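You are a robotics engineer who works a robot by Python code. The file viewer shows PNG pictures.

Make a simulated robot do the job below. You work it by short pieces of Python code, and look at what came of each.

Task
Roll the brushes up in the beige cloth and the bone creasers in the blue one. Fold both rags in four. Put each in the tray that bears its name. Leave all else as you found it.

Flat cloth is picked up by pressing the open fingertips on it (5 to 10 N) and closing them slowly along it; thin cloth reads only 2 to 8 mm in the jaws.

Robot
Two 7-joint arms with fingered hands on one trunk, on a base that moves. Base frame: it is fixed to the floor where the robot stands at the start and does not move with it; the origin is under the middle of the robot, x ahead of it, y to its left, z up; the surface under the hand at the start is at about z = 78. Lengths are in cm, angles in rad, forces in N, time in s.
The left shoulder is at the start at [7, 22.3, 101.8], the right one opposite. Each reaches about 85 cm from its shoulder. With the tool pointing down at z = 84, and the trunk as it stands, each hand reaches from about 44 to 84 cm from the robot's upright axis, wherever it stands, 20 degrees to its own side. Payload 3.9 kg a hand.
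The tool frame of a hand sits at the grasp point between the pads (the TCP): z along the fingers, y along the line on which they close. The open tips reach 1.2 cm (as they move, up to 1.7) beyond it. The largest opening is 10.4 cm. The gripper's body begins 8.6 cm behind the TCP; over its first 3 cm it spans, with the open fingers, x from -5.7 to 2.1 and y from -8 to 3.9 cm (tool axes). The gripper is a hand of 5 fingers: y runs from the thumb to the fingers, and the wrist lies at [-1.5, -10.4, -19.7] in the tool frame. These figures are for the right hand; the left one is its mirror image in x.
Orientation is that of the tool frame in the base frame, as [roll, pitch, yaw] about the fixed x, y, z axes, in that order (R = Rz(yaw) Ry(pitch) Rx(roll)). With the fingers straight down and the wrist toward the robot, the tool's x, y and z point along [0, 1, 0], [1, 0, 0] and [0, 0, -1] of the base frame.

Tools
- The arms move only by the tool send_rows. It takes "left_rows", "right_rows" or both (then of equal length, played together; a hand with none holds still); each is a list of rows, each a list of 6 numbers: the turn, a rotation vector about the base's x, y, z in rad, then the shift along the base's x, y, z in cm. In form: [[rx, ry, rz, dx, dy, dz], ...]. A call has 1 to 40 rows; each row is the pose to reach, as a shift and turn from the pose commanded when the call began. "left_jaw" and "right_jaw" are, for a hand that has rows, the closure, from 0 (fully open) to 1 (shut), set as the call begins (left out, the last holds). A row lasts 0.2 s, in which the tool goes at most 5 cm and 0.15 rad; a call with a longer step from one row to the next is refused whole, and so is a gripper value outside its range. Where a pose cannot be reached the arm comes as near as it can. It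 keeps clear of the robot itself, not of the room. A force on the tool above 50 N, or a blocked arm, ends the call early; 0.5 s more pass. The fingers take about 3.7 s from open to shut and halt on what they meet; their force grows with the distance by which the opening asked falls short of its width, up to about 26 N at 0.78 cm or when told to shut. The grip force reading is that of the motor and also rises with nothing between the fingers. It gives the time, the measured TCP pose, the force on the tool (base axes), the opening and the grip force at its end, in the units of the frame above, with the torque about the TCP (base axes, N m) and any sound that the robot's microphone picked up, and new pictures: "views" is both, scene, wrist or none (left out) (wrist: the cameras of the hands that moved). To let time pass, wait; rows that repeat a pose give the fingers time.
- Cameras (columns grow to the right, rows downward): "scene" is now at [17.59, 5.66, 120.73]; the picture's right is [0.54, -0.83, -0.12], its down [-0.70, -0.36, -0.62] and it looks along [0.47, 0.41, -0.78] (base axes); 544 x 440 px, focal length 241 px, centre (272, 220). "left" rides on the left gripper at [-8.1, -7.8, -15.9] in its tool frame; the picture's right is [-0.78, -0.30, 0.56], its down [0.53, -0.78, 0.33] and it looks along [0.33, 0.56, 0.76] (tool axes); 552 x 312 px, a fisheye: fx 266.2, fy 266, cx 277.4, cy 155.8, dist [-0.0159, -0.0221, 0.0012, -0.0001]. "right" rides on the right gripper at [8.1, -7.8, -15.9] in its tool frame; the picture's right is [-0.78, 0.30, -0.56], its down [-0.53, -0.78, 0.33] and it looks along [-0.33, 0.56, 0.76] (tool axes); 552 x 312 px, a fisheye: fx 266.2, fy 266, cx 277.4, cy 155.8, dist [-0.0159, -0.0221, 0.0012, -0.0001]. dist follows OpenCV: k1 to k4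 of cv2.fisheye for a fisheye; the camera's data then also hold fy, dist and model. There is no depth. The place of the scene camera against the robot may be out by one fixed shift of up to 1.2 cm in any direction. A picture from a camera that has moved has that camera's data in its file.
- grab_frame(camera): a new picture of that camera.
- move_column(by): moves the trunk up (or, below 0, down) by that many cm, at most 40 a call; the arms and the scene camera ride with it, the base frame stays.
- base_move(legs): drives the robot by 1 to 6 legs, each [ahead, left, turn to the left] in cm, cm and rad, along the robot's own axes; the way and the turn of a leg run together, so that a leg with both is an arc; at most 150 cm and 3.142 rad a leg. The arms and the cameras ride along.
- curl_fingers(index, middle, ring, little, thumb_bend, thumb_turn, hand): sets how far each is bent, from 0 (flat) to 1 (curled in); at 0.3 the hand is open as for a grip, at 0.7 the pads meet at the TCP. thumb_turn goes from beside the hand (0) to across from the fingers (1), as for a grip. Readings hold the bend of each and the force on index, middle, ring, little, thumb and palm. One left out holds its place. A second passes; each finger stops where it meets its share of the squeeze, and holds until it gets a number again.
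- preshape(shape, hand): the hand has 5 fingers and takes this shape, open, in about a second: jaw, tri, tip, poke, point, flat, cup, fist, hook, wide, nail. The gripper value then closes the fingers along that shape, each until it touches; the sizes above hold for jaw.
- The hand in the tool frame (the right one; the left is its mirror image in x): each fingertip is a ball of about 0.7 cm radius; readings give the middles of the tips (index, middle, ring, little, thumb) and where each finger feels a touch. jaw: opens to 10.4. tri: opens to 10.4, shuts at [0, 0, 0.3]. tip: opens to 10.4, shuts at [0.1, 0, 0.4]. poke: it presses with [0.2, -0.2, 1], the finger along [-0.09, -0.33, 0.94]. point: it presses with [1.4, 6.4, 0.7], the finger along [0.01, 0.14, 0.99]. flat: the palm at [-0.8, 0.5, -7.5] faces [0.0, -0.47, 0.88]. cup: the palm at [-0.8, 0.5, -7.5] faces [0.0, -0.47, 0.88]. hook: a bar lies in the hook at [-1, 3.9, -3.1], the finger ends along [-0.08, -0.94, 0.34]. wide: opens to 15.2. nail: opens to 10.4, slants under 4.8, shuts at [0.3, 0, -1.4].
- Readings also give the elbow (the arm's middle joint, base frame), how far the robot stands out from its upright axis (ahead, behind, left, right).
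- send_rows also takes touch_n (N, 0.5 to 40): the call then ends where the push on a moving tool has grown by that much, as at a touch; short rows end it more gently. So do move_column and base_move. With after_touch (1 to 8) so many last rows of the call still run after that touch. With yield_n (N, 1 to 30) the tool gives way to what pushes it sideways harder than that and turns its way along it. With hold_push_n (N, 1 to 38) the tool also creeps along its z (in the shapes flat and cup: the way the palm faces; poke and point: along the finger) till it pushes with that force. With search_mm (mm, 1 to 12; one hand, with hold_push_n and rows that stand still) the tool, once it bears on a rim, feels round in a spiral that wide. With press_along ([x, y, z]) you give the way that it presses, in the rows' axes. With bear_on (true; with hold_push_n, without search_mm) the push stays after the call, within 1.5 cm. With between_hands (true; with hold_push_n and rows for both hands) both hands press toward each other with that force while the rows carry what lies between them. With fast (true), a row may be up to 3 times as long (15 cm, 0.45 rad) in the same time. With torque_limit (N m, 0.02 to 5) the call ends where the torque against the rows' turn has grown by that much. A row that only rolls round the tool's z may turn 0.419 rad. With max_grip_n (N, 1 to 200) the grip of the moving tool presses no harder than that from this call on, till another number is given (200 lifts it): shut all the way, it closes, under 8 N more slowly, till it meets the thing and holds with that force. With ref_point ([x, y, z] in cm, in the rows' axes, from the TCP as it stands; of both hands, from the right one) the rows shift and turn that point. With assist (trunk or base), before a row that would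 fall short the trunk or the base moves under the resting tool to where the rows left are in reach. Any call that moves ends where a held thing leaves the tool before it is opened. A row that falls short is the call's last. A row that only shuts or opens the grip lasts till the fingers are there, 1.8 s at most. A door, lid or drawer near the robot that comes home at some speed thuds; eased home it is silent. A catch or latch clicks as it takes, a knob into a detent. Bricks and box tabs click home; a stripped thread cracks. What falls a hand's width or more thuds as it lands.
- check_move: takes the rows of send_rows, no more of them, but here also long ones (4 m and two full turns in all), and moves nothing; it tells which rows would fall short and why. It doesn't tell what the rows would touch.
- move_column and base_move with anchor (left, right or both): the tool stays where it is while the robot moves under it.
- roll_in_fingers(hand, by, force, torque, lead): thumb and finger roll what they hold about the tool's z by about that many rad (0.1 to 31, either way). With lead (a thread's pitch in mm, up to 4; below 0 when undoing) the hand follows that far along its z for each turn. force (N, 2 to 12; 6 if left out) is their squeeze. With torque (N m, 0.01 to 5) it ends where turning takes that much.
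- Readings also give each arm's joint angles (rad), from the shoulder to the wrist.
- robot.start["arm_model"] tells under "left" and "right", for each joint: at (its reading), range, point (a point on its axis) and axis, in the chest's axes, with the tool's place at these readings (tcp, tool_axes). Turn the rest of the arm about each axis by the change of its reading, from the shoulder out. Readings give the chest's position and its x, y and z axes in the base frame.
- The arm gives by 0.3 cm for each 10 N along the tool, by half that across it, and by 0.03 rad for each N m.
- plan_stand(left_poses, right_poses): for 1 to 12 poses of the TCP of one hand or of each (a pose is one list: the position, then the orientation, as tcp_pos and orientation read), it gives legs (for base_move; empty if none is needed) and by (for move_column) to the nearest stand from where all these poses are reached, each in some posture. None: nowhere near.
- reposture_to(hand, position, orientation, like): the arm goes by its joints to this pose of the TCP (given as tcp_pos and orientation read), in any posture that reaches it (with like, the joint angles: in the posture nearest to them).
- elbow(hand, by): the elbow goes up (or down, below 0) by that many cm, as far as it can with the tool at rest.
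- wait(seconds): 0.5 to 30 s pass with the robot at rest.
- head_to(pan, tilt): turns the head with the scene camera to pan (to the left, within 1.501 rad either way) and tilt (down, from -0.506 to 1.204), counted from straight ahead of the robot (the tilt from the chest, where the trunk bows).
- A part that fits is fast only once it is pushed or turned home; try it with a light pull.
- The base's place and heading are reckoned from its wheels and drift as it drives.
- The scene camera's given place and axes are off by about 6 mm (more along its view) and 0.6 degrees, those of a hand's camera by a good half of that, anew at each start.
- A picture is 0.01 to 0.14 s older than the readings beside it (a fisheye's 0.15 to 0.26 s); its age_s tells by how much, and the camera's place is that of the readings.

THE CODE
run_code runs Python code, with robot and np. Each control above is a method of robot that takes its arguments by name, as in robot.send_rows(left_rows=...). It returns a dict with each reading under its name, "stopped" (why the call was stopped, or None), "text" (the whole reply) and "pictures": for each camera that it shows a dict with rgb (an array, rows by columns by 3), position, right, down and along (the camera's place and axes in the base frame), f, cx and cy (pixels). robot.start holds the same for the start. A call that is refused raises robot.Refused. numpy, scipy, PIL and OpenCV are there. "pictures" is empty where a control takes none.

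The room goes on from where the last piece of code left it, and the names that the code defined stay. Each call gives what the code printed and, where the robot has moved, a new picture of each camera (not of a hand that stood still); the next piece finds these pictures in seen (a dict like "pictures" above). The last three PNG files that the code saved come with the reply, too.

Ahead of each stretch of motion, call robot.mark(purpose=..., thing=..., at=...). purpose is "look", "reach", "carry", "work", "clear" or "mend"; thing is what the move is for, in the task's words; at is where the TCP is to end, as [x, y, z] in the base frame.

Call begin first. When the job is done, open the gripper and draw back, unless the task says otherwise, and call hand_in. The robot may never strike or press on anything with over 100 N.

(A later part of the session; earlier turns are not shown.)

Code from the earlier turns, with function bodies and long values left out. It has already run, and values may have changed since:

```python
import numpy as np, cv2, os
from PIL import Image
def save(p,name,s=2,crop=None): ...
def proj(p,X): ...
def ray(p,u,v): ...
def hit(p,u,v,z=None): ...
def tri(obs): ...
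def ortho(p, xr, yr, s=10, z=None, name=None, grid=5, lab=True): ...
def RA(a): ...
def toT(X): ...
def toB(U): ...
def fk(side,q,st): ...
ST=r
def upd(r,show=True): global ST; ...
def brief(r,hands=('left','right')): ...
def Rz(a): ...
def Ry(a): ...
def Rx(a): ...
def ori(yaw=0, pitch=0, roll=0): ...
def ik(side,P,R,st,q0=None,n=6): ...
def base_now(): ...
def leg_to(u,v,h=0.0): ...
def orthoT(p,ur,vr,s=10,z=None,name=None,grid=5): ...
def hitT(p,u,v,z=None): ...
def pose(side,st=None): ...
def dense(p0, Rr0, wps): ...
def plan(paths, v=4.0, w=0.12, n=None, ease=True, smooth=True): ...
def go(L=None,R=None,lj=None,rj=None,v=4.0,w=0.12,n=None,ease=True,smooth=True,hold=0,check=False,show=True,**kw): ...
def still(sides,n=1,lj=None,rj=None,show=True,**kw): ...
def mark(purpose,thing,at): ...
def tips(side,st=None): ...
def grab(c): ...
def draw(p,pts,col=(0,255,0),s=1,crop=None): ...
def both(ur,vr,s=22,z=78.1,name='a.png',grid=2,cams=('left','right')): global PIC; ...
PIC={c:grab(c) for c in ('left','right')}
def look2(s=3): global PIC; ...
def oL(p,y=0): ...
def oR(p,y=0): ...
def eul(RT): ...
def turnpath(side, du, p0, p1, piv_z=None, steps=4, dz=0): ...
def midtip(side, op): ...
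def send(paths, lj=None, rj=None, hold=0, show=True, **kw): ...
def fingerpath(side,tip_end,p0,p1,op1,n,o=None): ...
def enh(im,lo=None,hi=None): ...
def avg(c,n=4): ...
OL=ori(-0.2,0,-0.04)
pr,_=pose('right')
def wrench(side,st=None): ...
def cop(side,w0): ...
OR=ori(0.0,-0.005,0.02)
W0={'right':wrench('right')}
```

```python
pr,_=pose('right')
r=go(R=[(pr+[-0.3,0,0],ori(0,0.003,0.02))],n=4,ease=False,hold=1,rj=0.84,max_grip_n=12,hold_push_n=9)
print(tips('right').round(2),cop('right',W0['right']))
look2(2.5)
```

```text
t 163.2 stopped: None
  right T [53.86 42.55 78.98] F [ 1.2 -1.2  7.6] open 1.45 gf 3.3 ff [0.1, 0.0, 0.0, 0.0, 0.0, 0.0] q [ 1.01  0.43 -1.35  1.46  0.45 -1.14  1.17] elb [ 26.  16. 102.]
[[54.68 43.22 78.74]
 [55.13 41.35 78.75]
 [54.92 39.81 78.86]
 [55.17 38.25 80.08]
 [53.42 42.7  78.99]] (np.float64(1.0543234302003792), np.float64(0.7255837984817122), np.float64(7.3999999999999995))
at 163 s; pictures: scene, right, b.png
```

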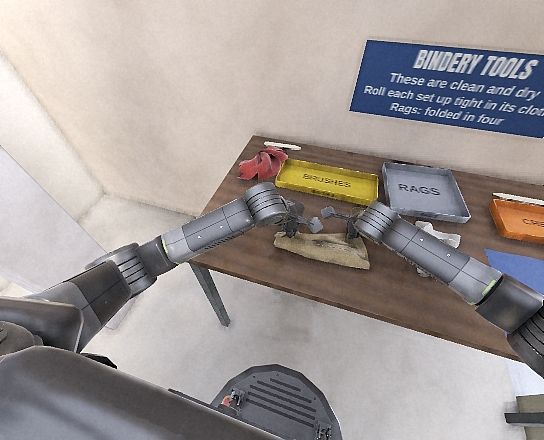

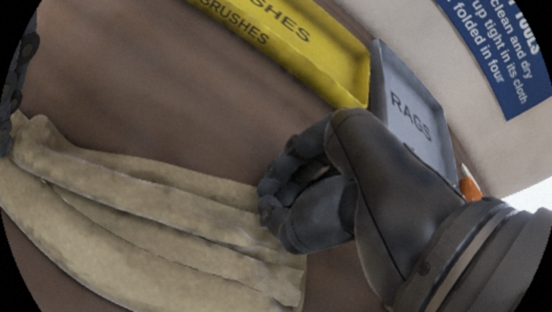

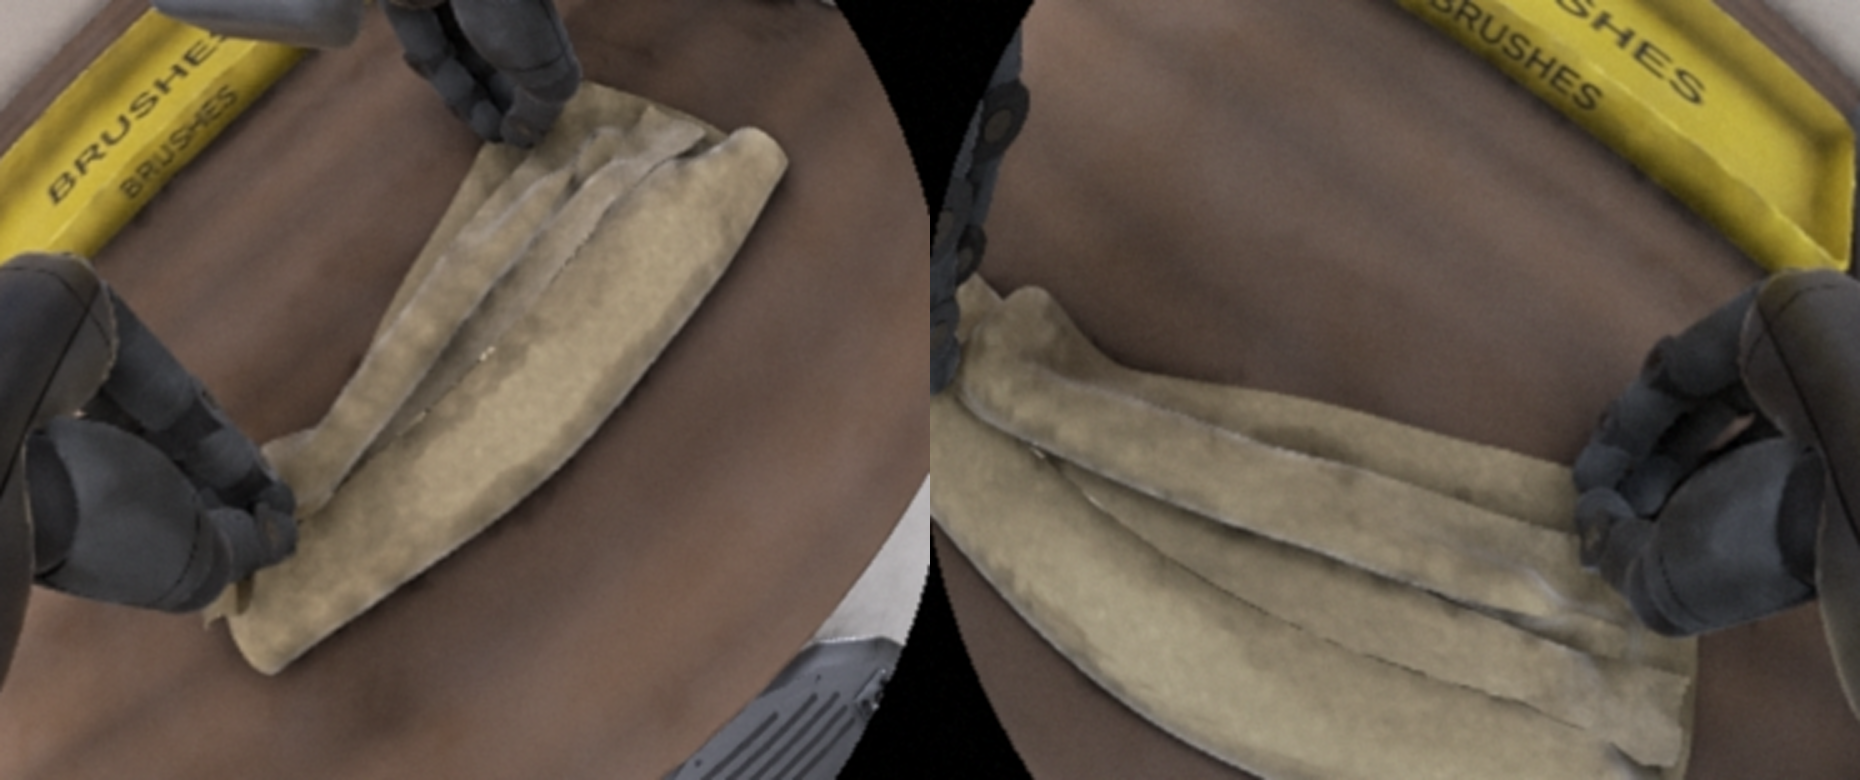

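```python
r=still(['right'],3,rj=1,max_grip_n=15,hold_push_n=5)
print(tips('right').round(2))
r=go(R=[([53.3,42.3,81.6],ori(0.03,0,0.03))],v=0.8)
look2(2.5)
```

```text
t 164.3 stopped: stopped in row 3 (right hand): the held thing left the tool; the commanded pose is now the measured one
  right T [53.92 42.61 79.22] F [-0.4 -0.2  3.4] open 0.0 gf 0.1 ff [0.0, 0.1, 0.0, 0.0, 0.2, 0.0] q [ 1.02  0.43 -1.35  1.47  0.46 -1.15  1.17] elb [ 26.  16. 102.]
[[54.62 43.26 78.87]
 [54.53 41.53 78.78]
 [54.12 39.88 79.04]
 [54.33 38.35 80.34]
 [53.21 42.58 78.84]]
t 165.8 stopped: None
  right T [53.23 42.25 81.45] F [ 0.7 -0.3 -0.2] open 0.0 gf 10.1 ff [0.1, 0.1, 0.0, 0.0, 0.0, 0.1] q [ 1.04  0.46 -1.32  1.54  0.52 -1.19  1.13] elb [ 26.  15. 103.]
at 166 s; pictures: scene, right, b.png
```

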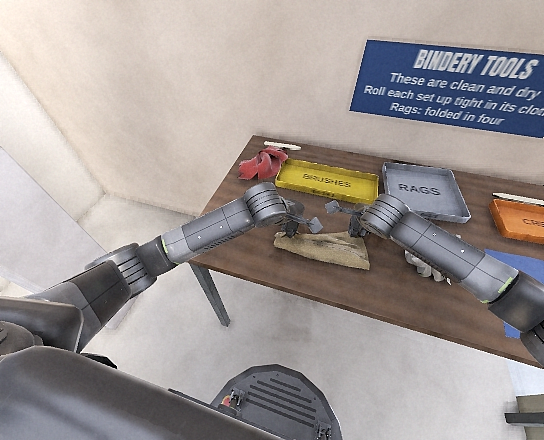

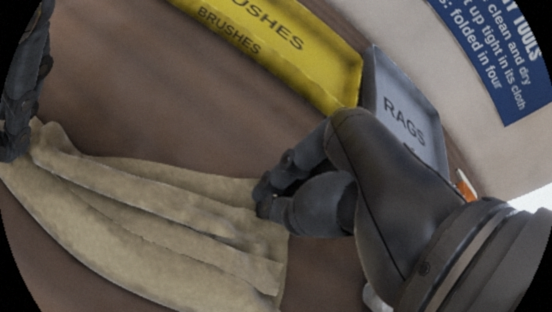

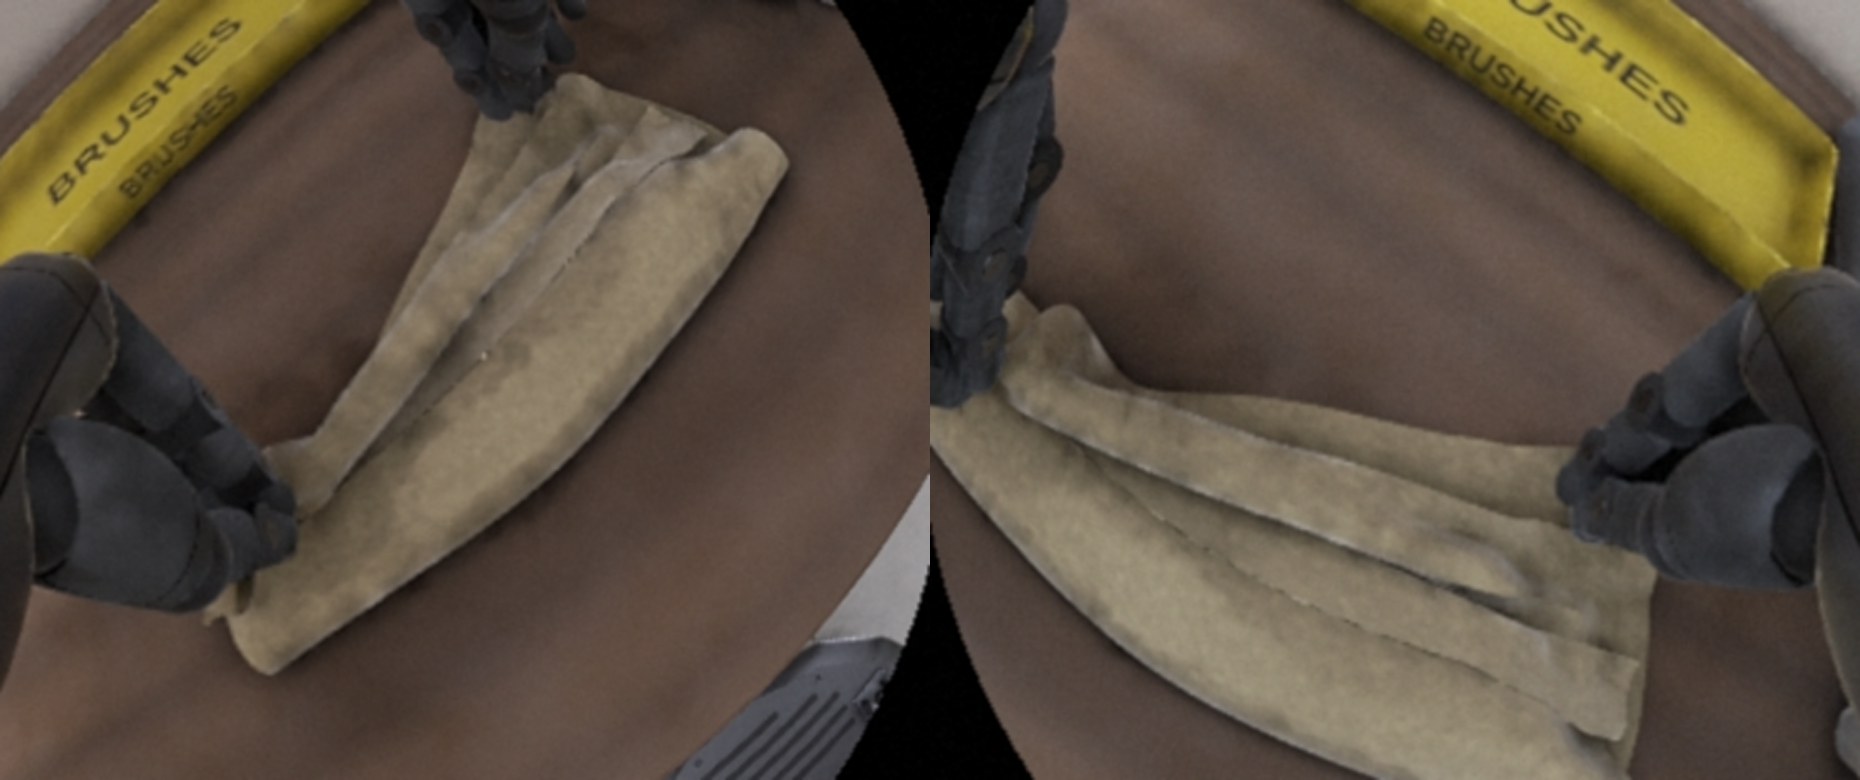

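```python
Image.fromarray(np.hstack([orthoT(PIC[c],(38,64),(31,68),24,z=78.2,grid=2) for c in ('left','right')])).save('a.png')
save(grab('scene'),'c.png',8,(240,170,410,300))
print(tips('right').round(2),ST['left_grip_force'])
```

```text
[[53.76 43.07 81.01]
 [53.49 41.19 80.94]
 [53.39 39.41 81.3 ]
 [53.63 37.96 82.53]
 [52.89 42.26 81.08]] 15.2
at 167 s; pictures: a.png, c.png
```

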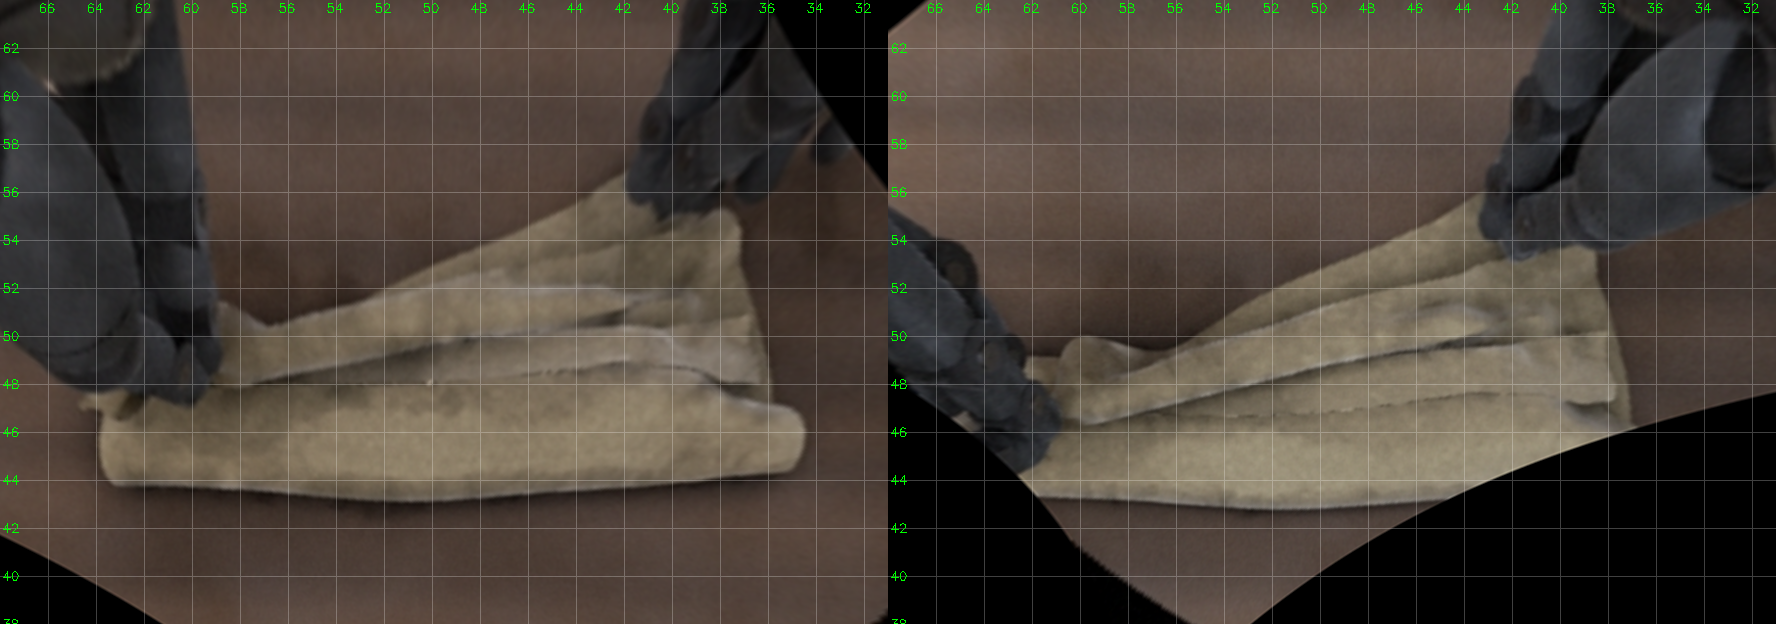

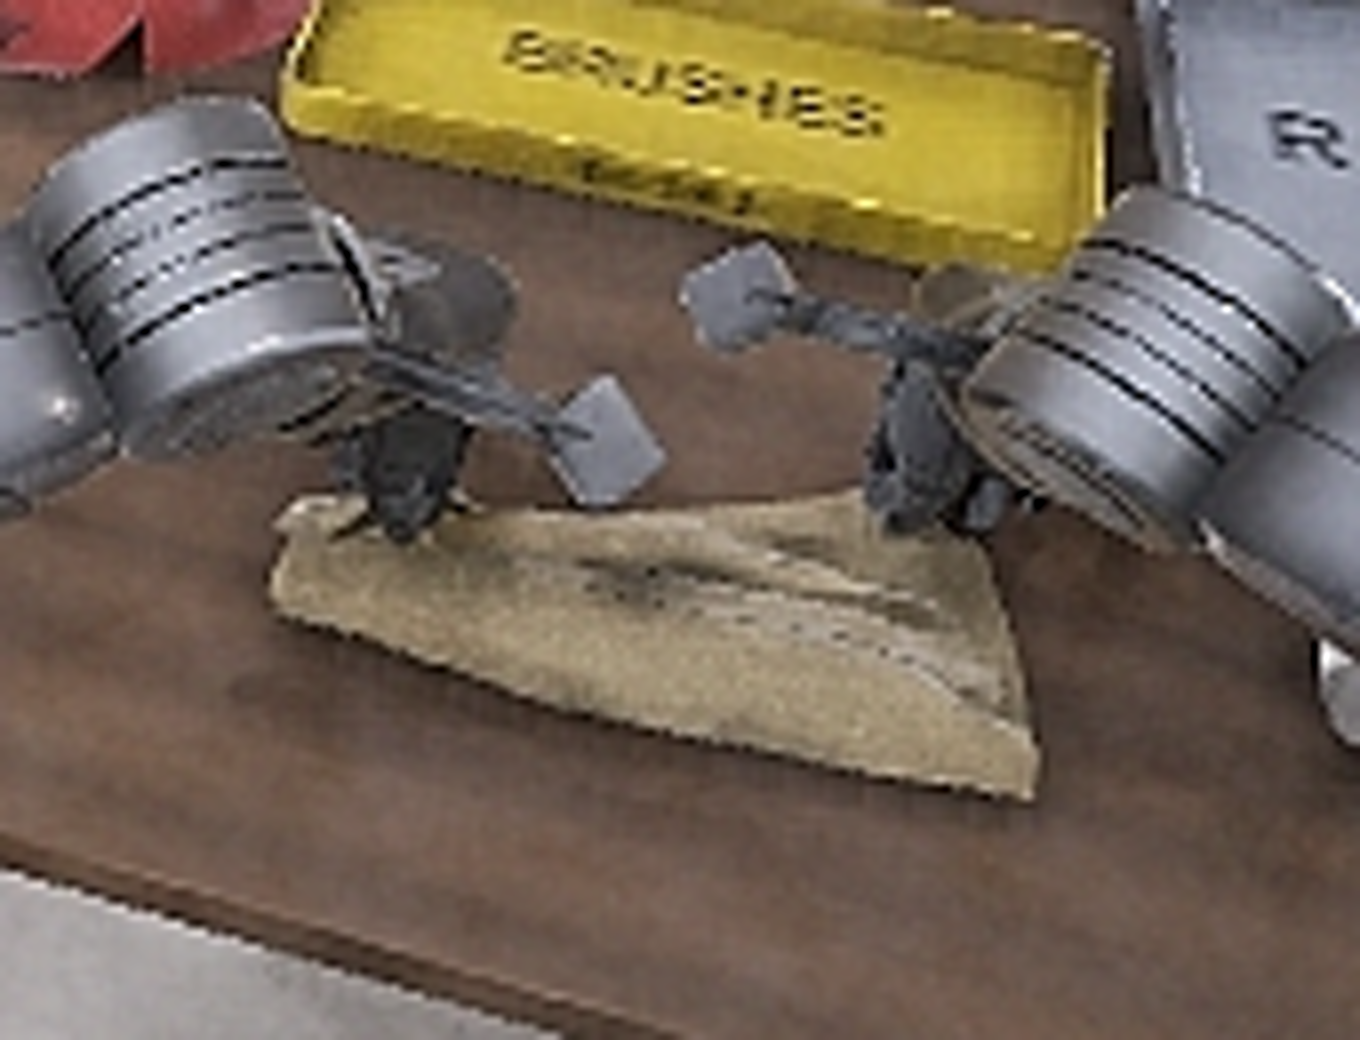

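```python
mark('work','the beige cloth',[42,39.8,82])
OR=ori(0.22,0,0.05)
pl,Rl=pose('left')
r=go(L=[(pl,Rl),(pl,Rl),([44.0,58.8,82.6],OL)],R=[([51.2,41.2,84.0],ori(0.14,0,0.04)),([47.0,39.9,85.0],OR),([43.0,39.7,83.3],OR)],v=1.0)
look2(2.5)
Image.fromarray(np.hstack([orthoT(PIC[c],(34,58),(31,68),24,z=79.5,grid=2) for c in ('left','right')])).save('a.png')
save(grab('scene'),'c.png',8,(240,170,410,300))
```

```text
t 170.9 stopped: None
  left T [43.99 58.73 82.64] F [0.  0.1 0.3] open 0.0 gf 14.7 ff [0.1, 0.0, 0.0, 0.0, 0.1, 0.1] q [ 0.6   0.49 -0.87  1.92  0.36 -1.37  0.78] elb [17. 87. 95.]
  right T [42.96 39.63 83.3 ] F [ 0.4 -0.2  0.1] open 0.0 gf 2.9 ff [0.0, 0.0, 0.0, 0.0, 0.0, 0.0] q [ 0.96  0.74 -1.33  1.99  0.53 -1.18  1.1 ] elb [ 21.   7. 104.]
at 171 s; pictures: scene, right, left, b.png, a.png, c.png
```

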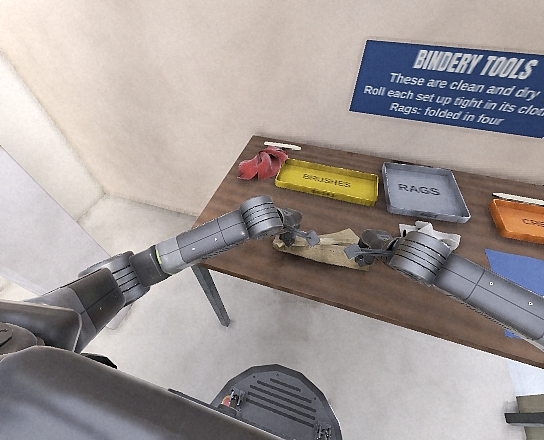

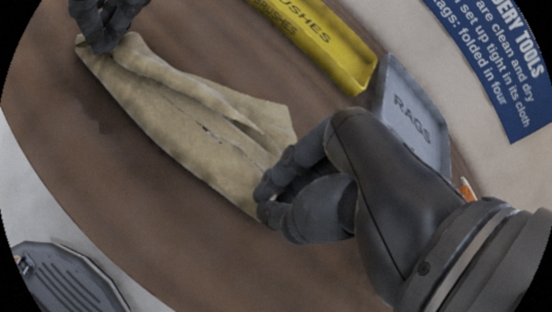

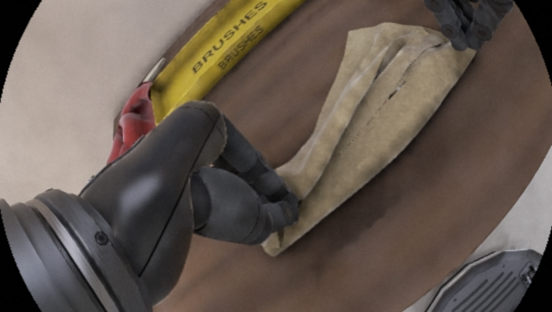

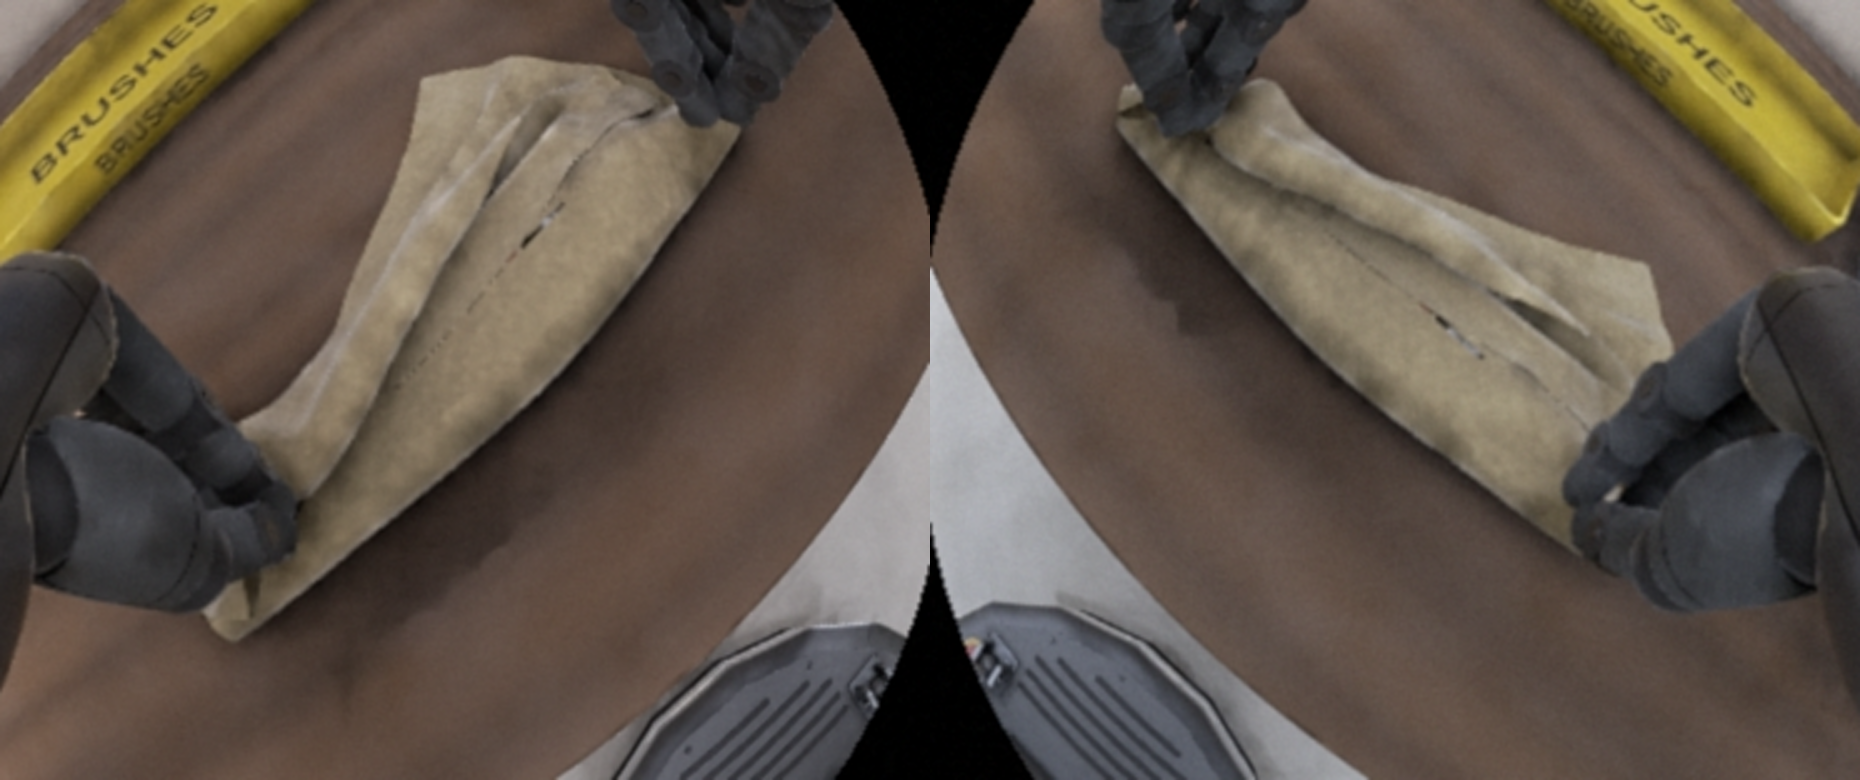

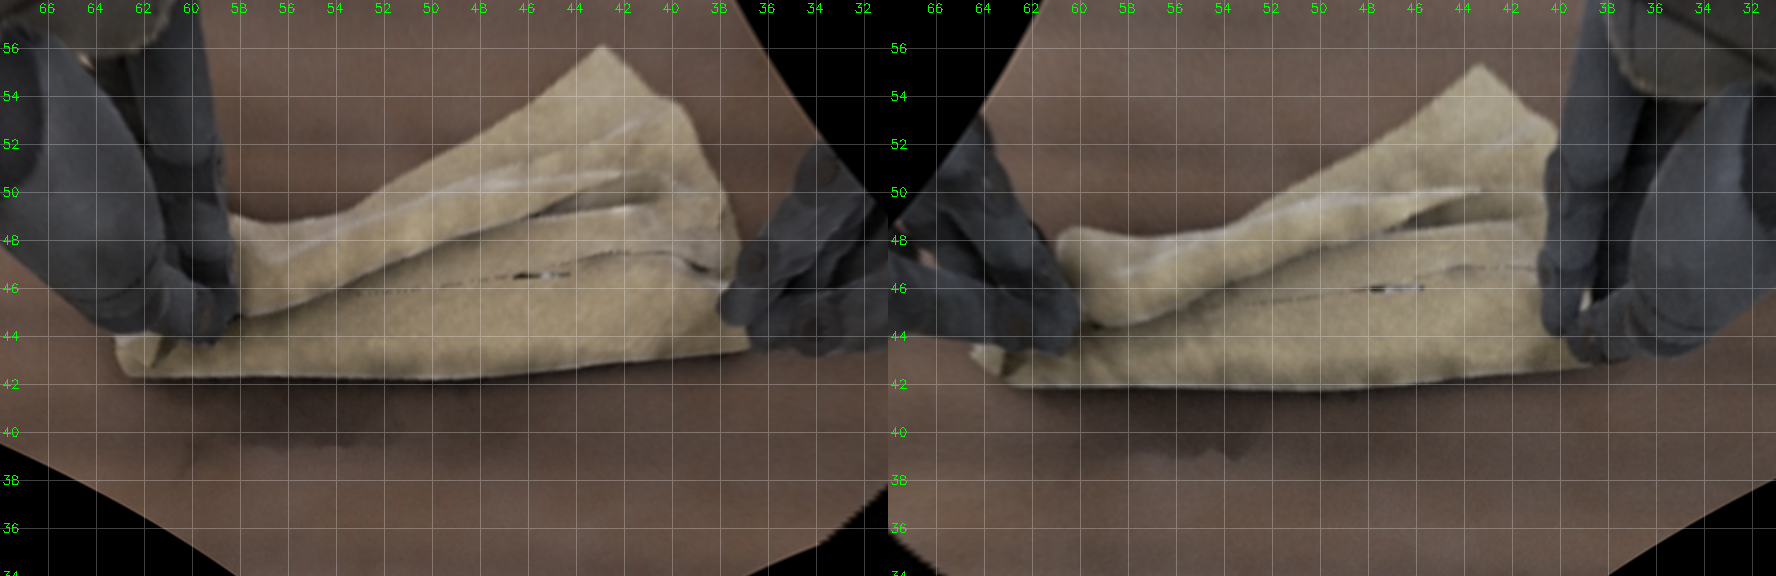

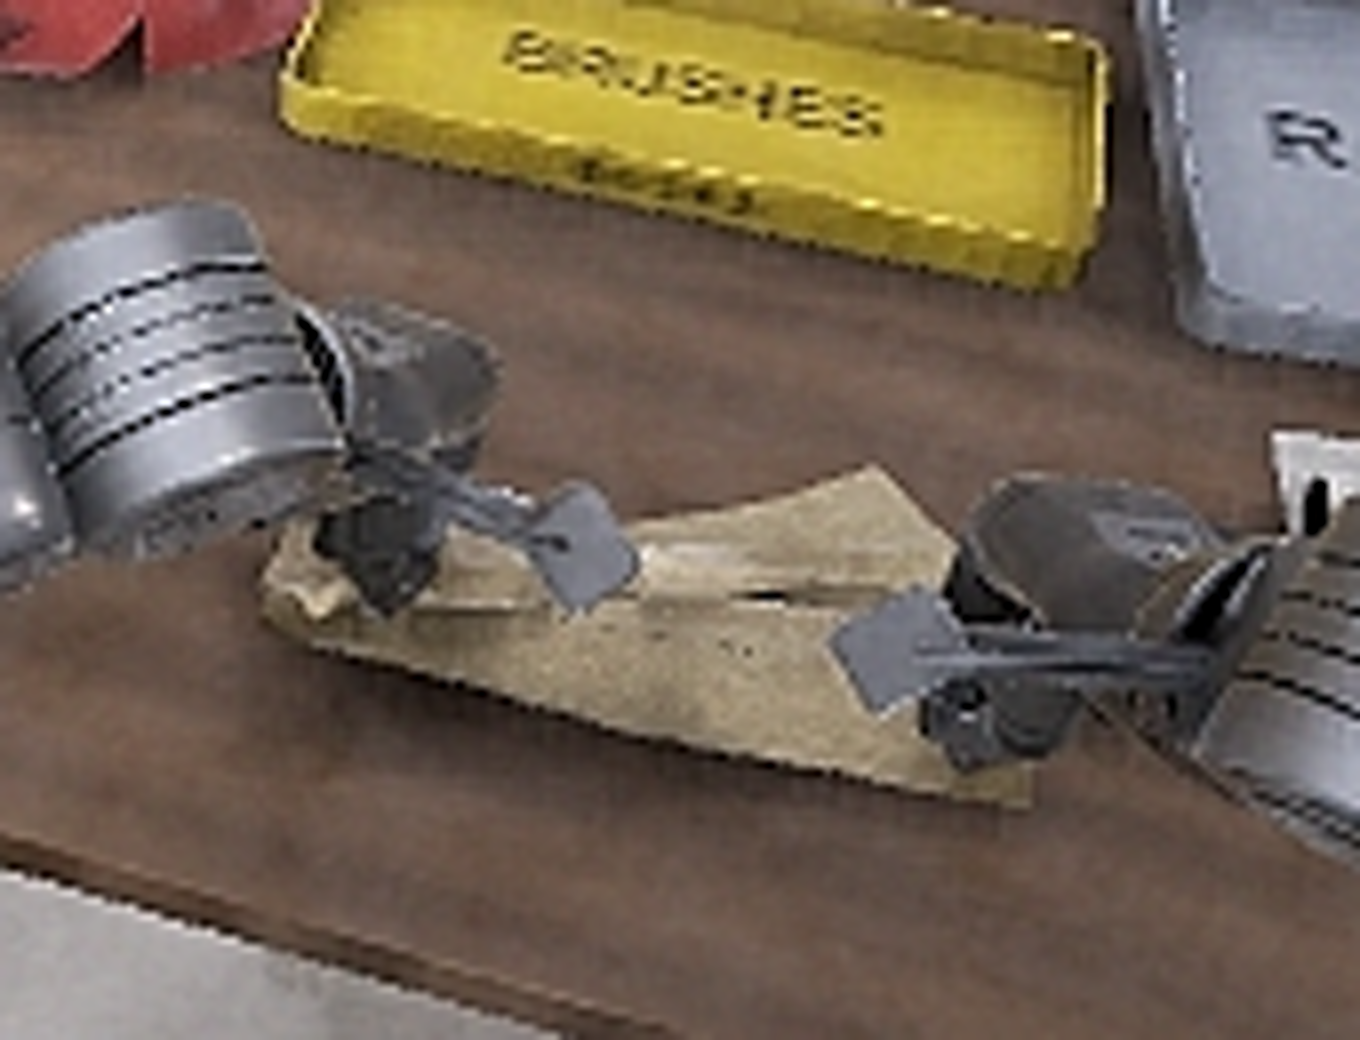

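```python
mark('mend','the beige cloth',[53.3,42.8,81])
r=upd(robot.preshape(shape='tip',hand='right'));print(r['right_fingertips'],r['right_bend'])
r=go(R=[([48,41,85],ori(0.1,0,0.02)),([53.0,42.6,83.0],ori(0,0,0))],v=2,rj=1,max_grip_n=12,hold=10)
print(r['right_fingertips'],r['right_bend'])
look2(2.5)
```

```text
t 171.8 stopped: None
  left T [44.01 58.72 82.63] F [0.  0.1 0.2] open 0.0 gf 15.4 ff [0.0, 0.0, 0.0, 0.0, 0.0, 0.0] q [ 0.6   0.49 -0.87  1.92  0.36 -1.37  0.77] elb [17. 87. 95.]
  right T [42.99 39.62 83.33] F [ 0.4 -0.2  0.2] open 9.64 gf 0.1 ff [0.1, 0.0, 0.1, 0.1, 0.0, 0.0] q [ 0.96  0.74 -1.33  1.99  0.53 -1.18  1.1 ] elb [ 21.   7. 104.]
[[0.22, 5.81, 0.29], [-0.85, -0.49, -4.48], [-2.54, -0.92, -5.23], [-3.61, -0.93, -5.72], [-0.13, -5.81, 0.26]] [0.31, 0.92, 0.93, 0.93, 0.31, 0.99]
t 175.8 stopped: None
  right T [53.   42.68 82.91] F [ 0.8 -0.3  0.1] open 6.8 gf 0.0 ff [0.0, 0.0, 0.0, 0.0, 0.0, 0.0] q [ 1.05  0.45 -1.31  1.57  0.5  -1.26  1.15] elb [ 26.  16. 104.]
[[0.03, 5.4, 0.44], [-0.88, -0.42, -4.68], [-2.6, -0.71, -5.5], [-3.6, -0.82, -6.2], [-0.01, -2.48, 0.3]] [0.33, 0.93, 0.95, 0.96, 0.5, 1.0]
at 176 s; pictures: scene, right, b.png
```

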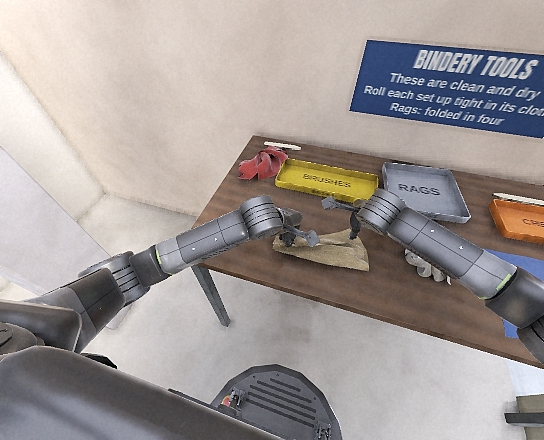

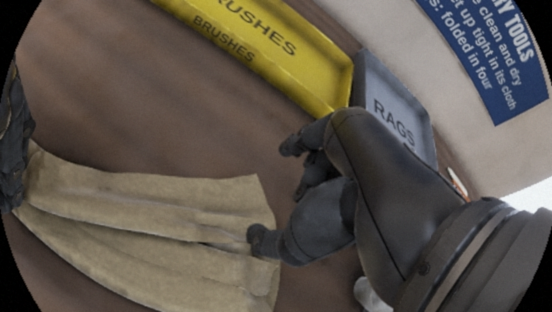

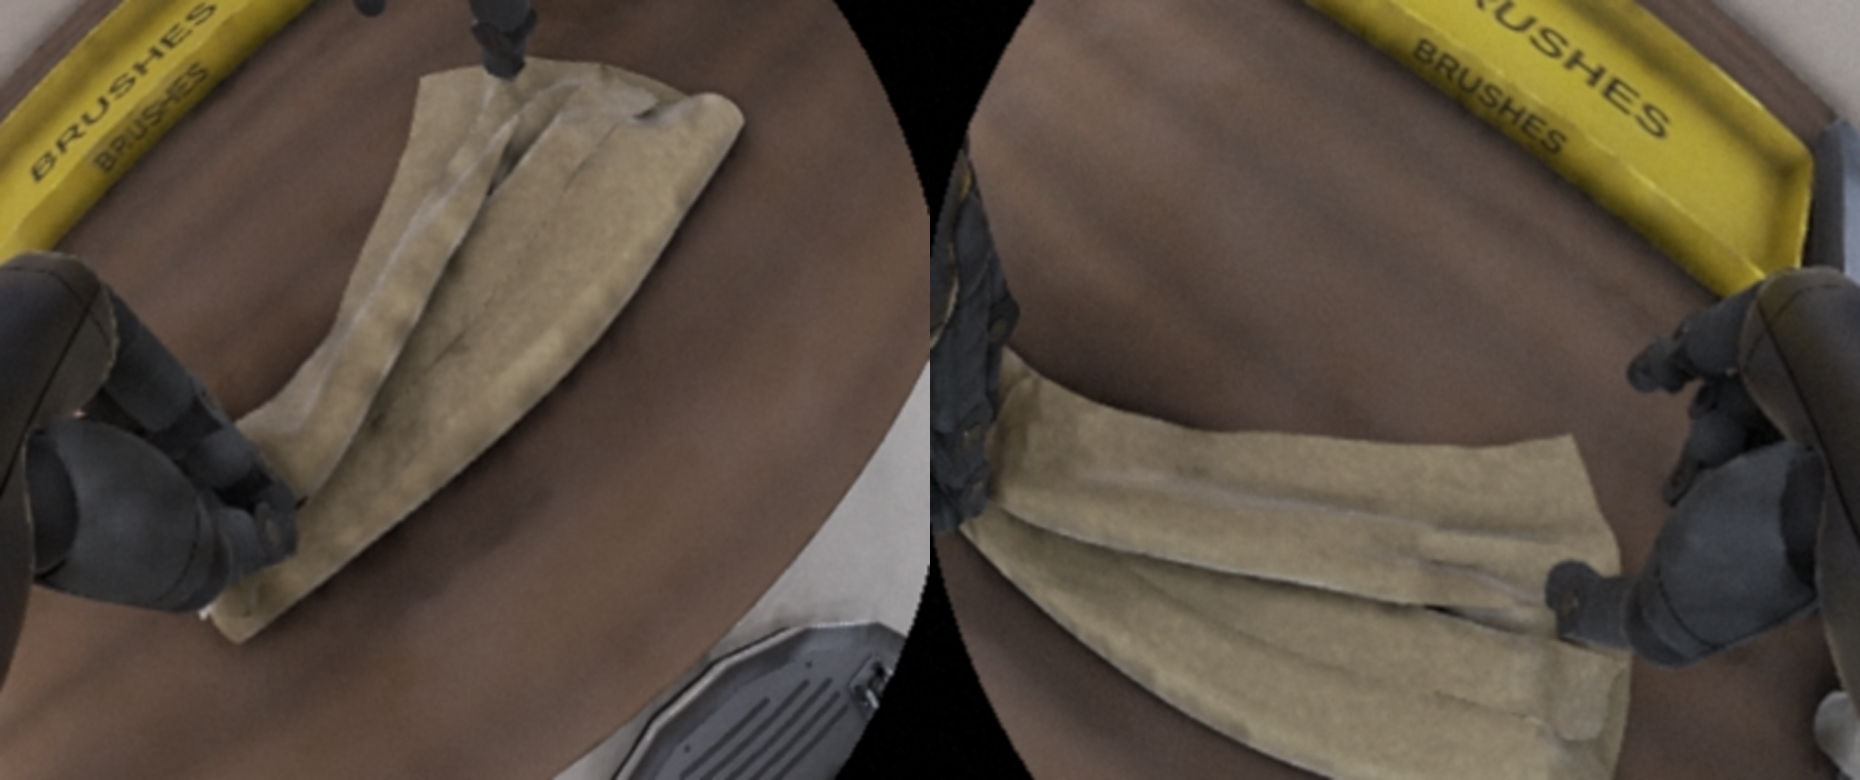

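```python
print(r['text'][-600:])
r=still(['right'],1,rj=0.62,max_grip_n=200)
print(r['right_fingertips'],r['right_bend'])
```

```text
, 0.0, 0.0, 0.0, 0.0]
right_fingertips: [[0.03, 5.4, 0.44], [-0.88, -0.42, -4.68], [-2.6, -0.71, -5.5], [-3.6, -0.82, -6.2], [-0.01, -2.48, 0.3]]
right_joint angles: [1.054, 0.447, -1.314, 1.566, 0.499, -1.264, 1.15]
right_elbow: [21.8, 21.0, 103.7]
right joints allow a turn about the tool's z of: [1.92, -2.094]
trunk travel left (down, up): [-30.5, 8.7]
robot x, y, heading: [-13.34, 48.26, 0.229]
stands out: [62.0, 36.0, 44.0, 42.0]
chest position: [-15.45, 47.96, 119.07]
chest axes: [[0.973, 0.2288, -0.0298], [-0.2289, 0.9735, -0.0001], [0.029, 0.0069, 0.9996]]
head pan, tilt: [0.302, 0.852]
t 178.8 stopped: None
  right T [53.   42.68 82.9 ] F [ 0.7 -0.3  0.1] open 3.8 gf 0.1 ff [0.0, 0.0, 0.0, 0.0, 0.0, 0.1] q [ 1.05  0.45 -1.31  1.57  0.5  -1.26  1.15] elb [ 26.  16. 104.]
[[0.0, 2.73, 0.36], [-0.88, -0.42, -4.68], [-2.6, -0.71, -5.5], [-3.7, -0.76, -6.21], [-0.02, -2.8, 0.27]] [0.54, 0.93, 0.95, 0.96, 0.56, 1.0]
at 179 s; pictures: scene, right
```

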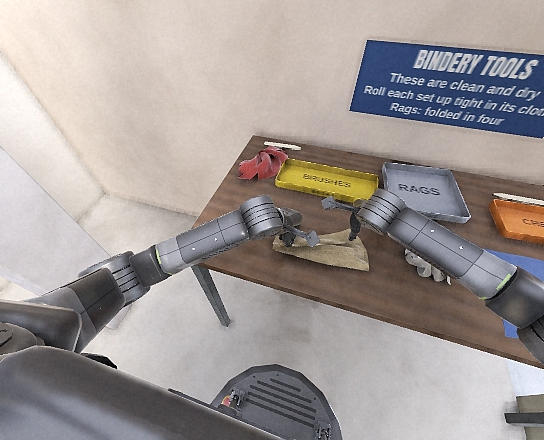

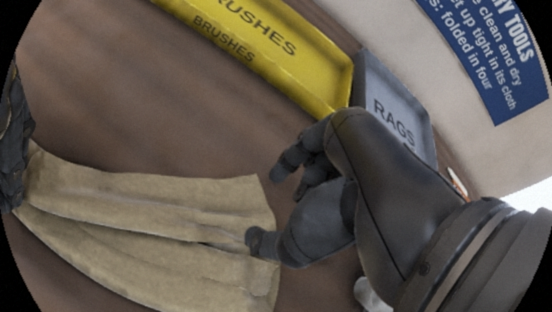

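```python
both((38,62),(31,68),s=24,z=78.2)
```

```text
at 179 s; pictures: a.png
```

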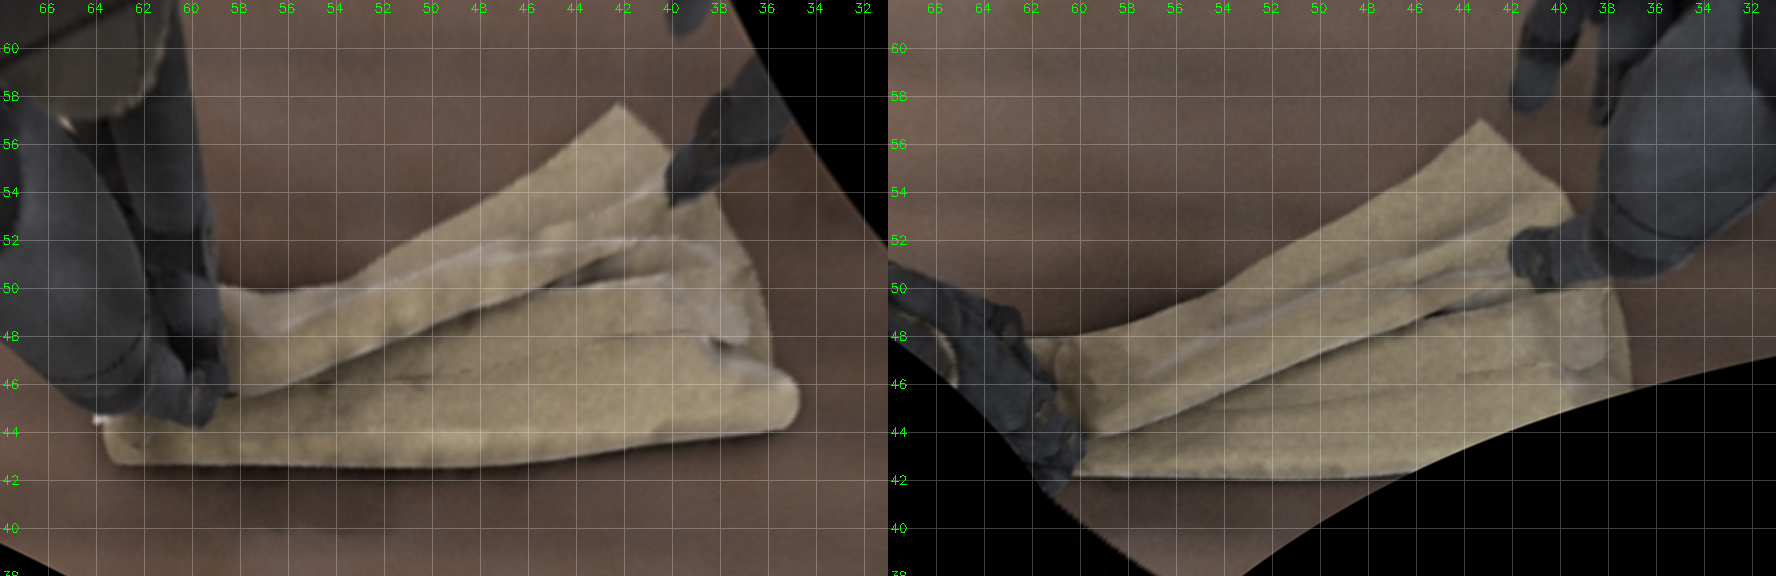

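```python
OR=ori(0.0,-0.005,0.0)
r=go(R=[([53.2,42.7,80.0],OR)],v=1.2,hold=1,show=False)
W0={'right':wrench('right')}
r=go(R=[([53.2,42.7,79.15],OR)],n=3,hold=3,hold_push_n=6)
print(tips('right')[[0,4]].round(2),cop('right',W0['right']))
r=still(['right'],10,rj=1,hold_push_n=6)
print(tips('right')[[0,4]].round(2),cop('right',W0['right']),r['right_fingertips'])
look2(2.5)
```

```text
t 181.4 stopped: None
  right T [53.19 42.72 79.22] F [-0.5 -0.6  5.9] open 4.03 gf 0.0 ff [0.0, 0.0, 0.1, 0.0, 0.1, 0.1] q [ 1.    0.42 -1.33  1.48  0.44 -1.19  1.15] elb [ 25.  16. 102.]
[[55.92 42.73 78.87]
 [50.39 42.69 78.94]] (np.float64(0.07326141512836644), np.float64(-1.9814999453991302), np.float64(6.300000000000001))
t 185.6 stopped: None
  right T [53.18 42.63 78.84] F [ 0.4 -0.2  0. ] open 0.0 gf 25.8 ff [0.0, 0.1, 0.0, 0.0, 0.1, 0.0] q [ 1.    0.42 -1.33  1.48  0.44 -1.19  1.16] elb [ 25.  16. 102.]
[[51.61 43.16 79.24]
 [53.94 41.94 79.12]] (np.float64(-0.9838860364781329), np.float64(-7.934495680869169), np.float64(0.4)) [[0.53, -1.57, -0.41], [-0.92, -0.06, -5.6], [-2.52, -0.45, -6.58], [-3.74, -0.62, -7.12], [-0.7, 0.76, -0.27]]
at 186 s; pictures: scene, right, b.png
```

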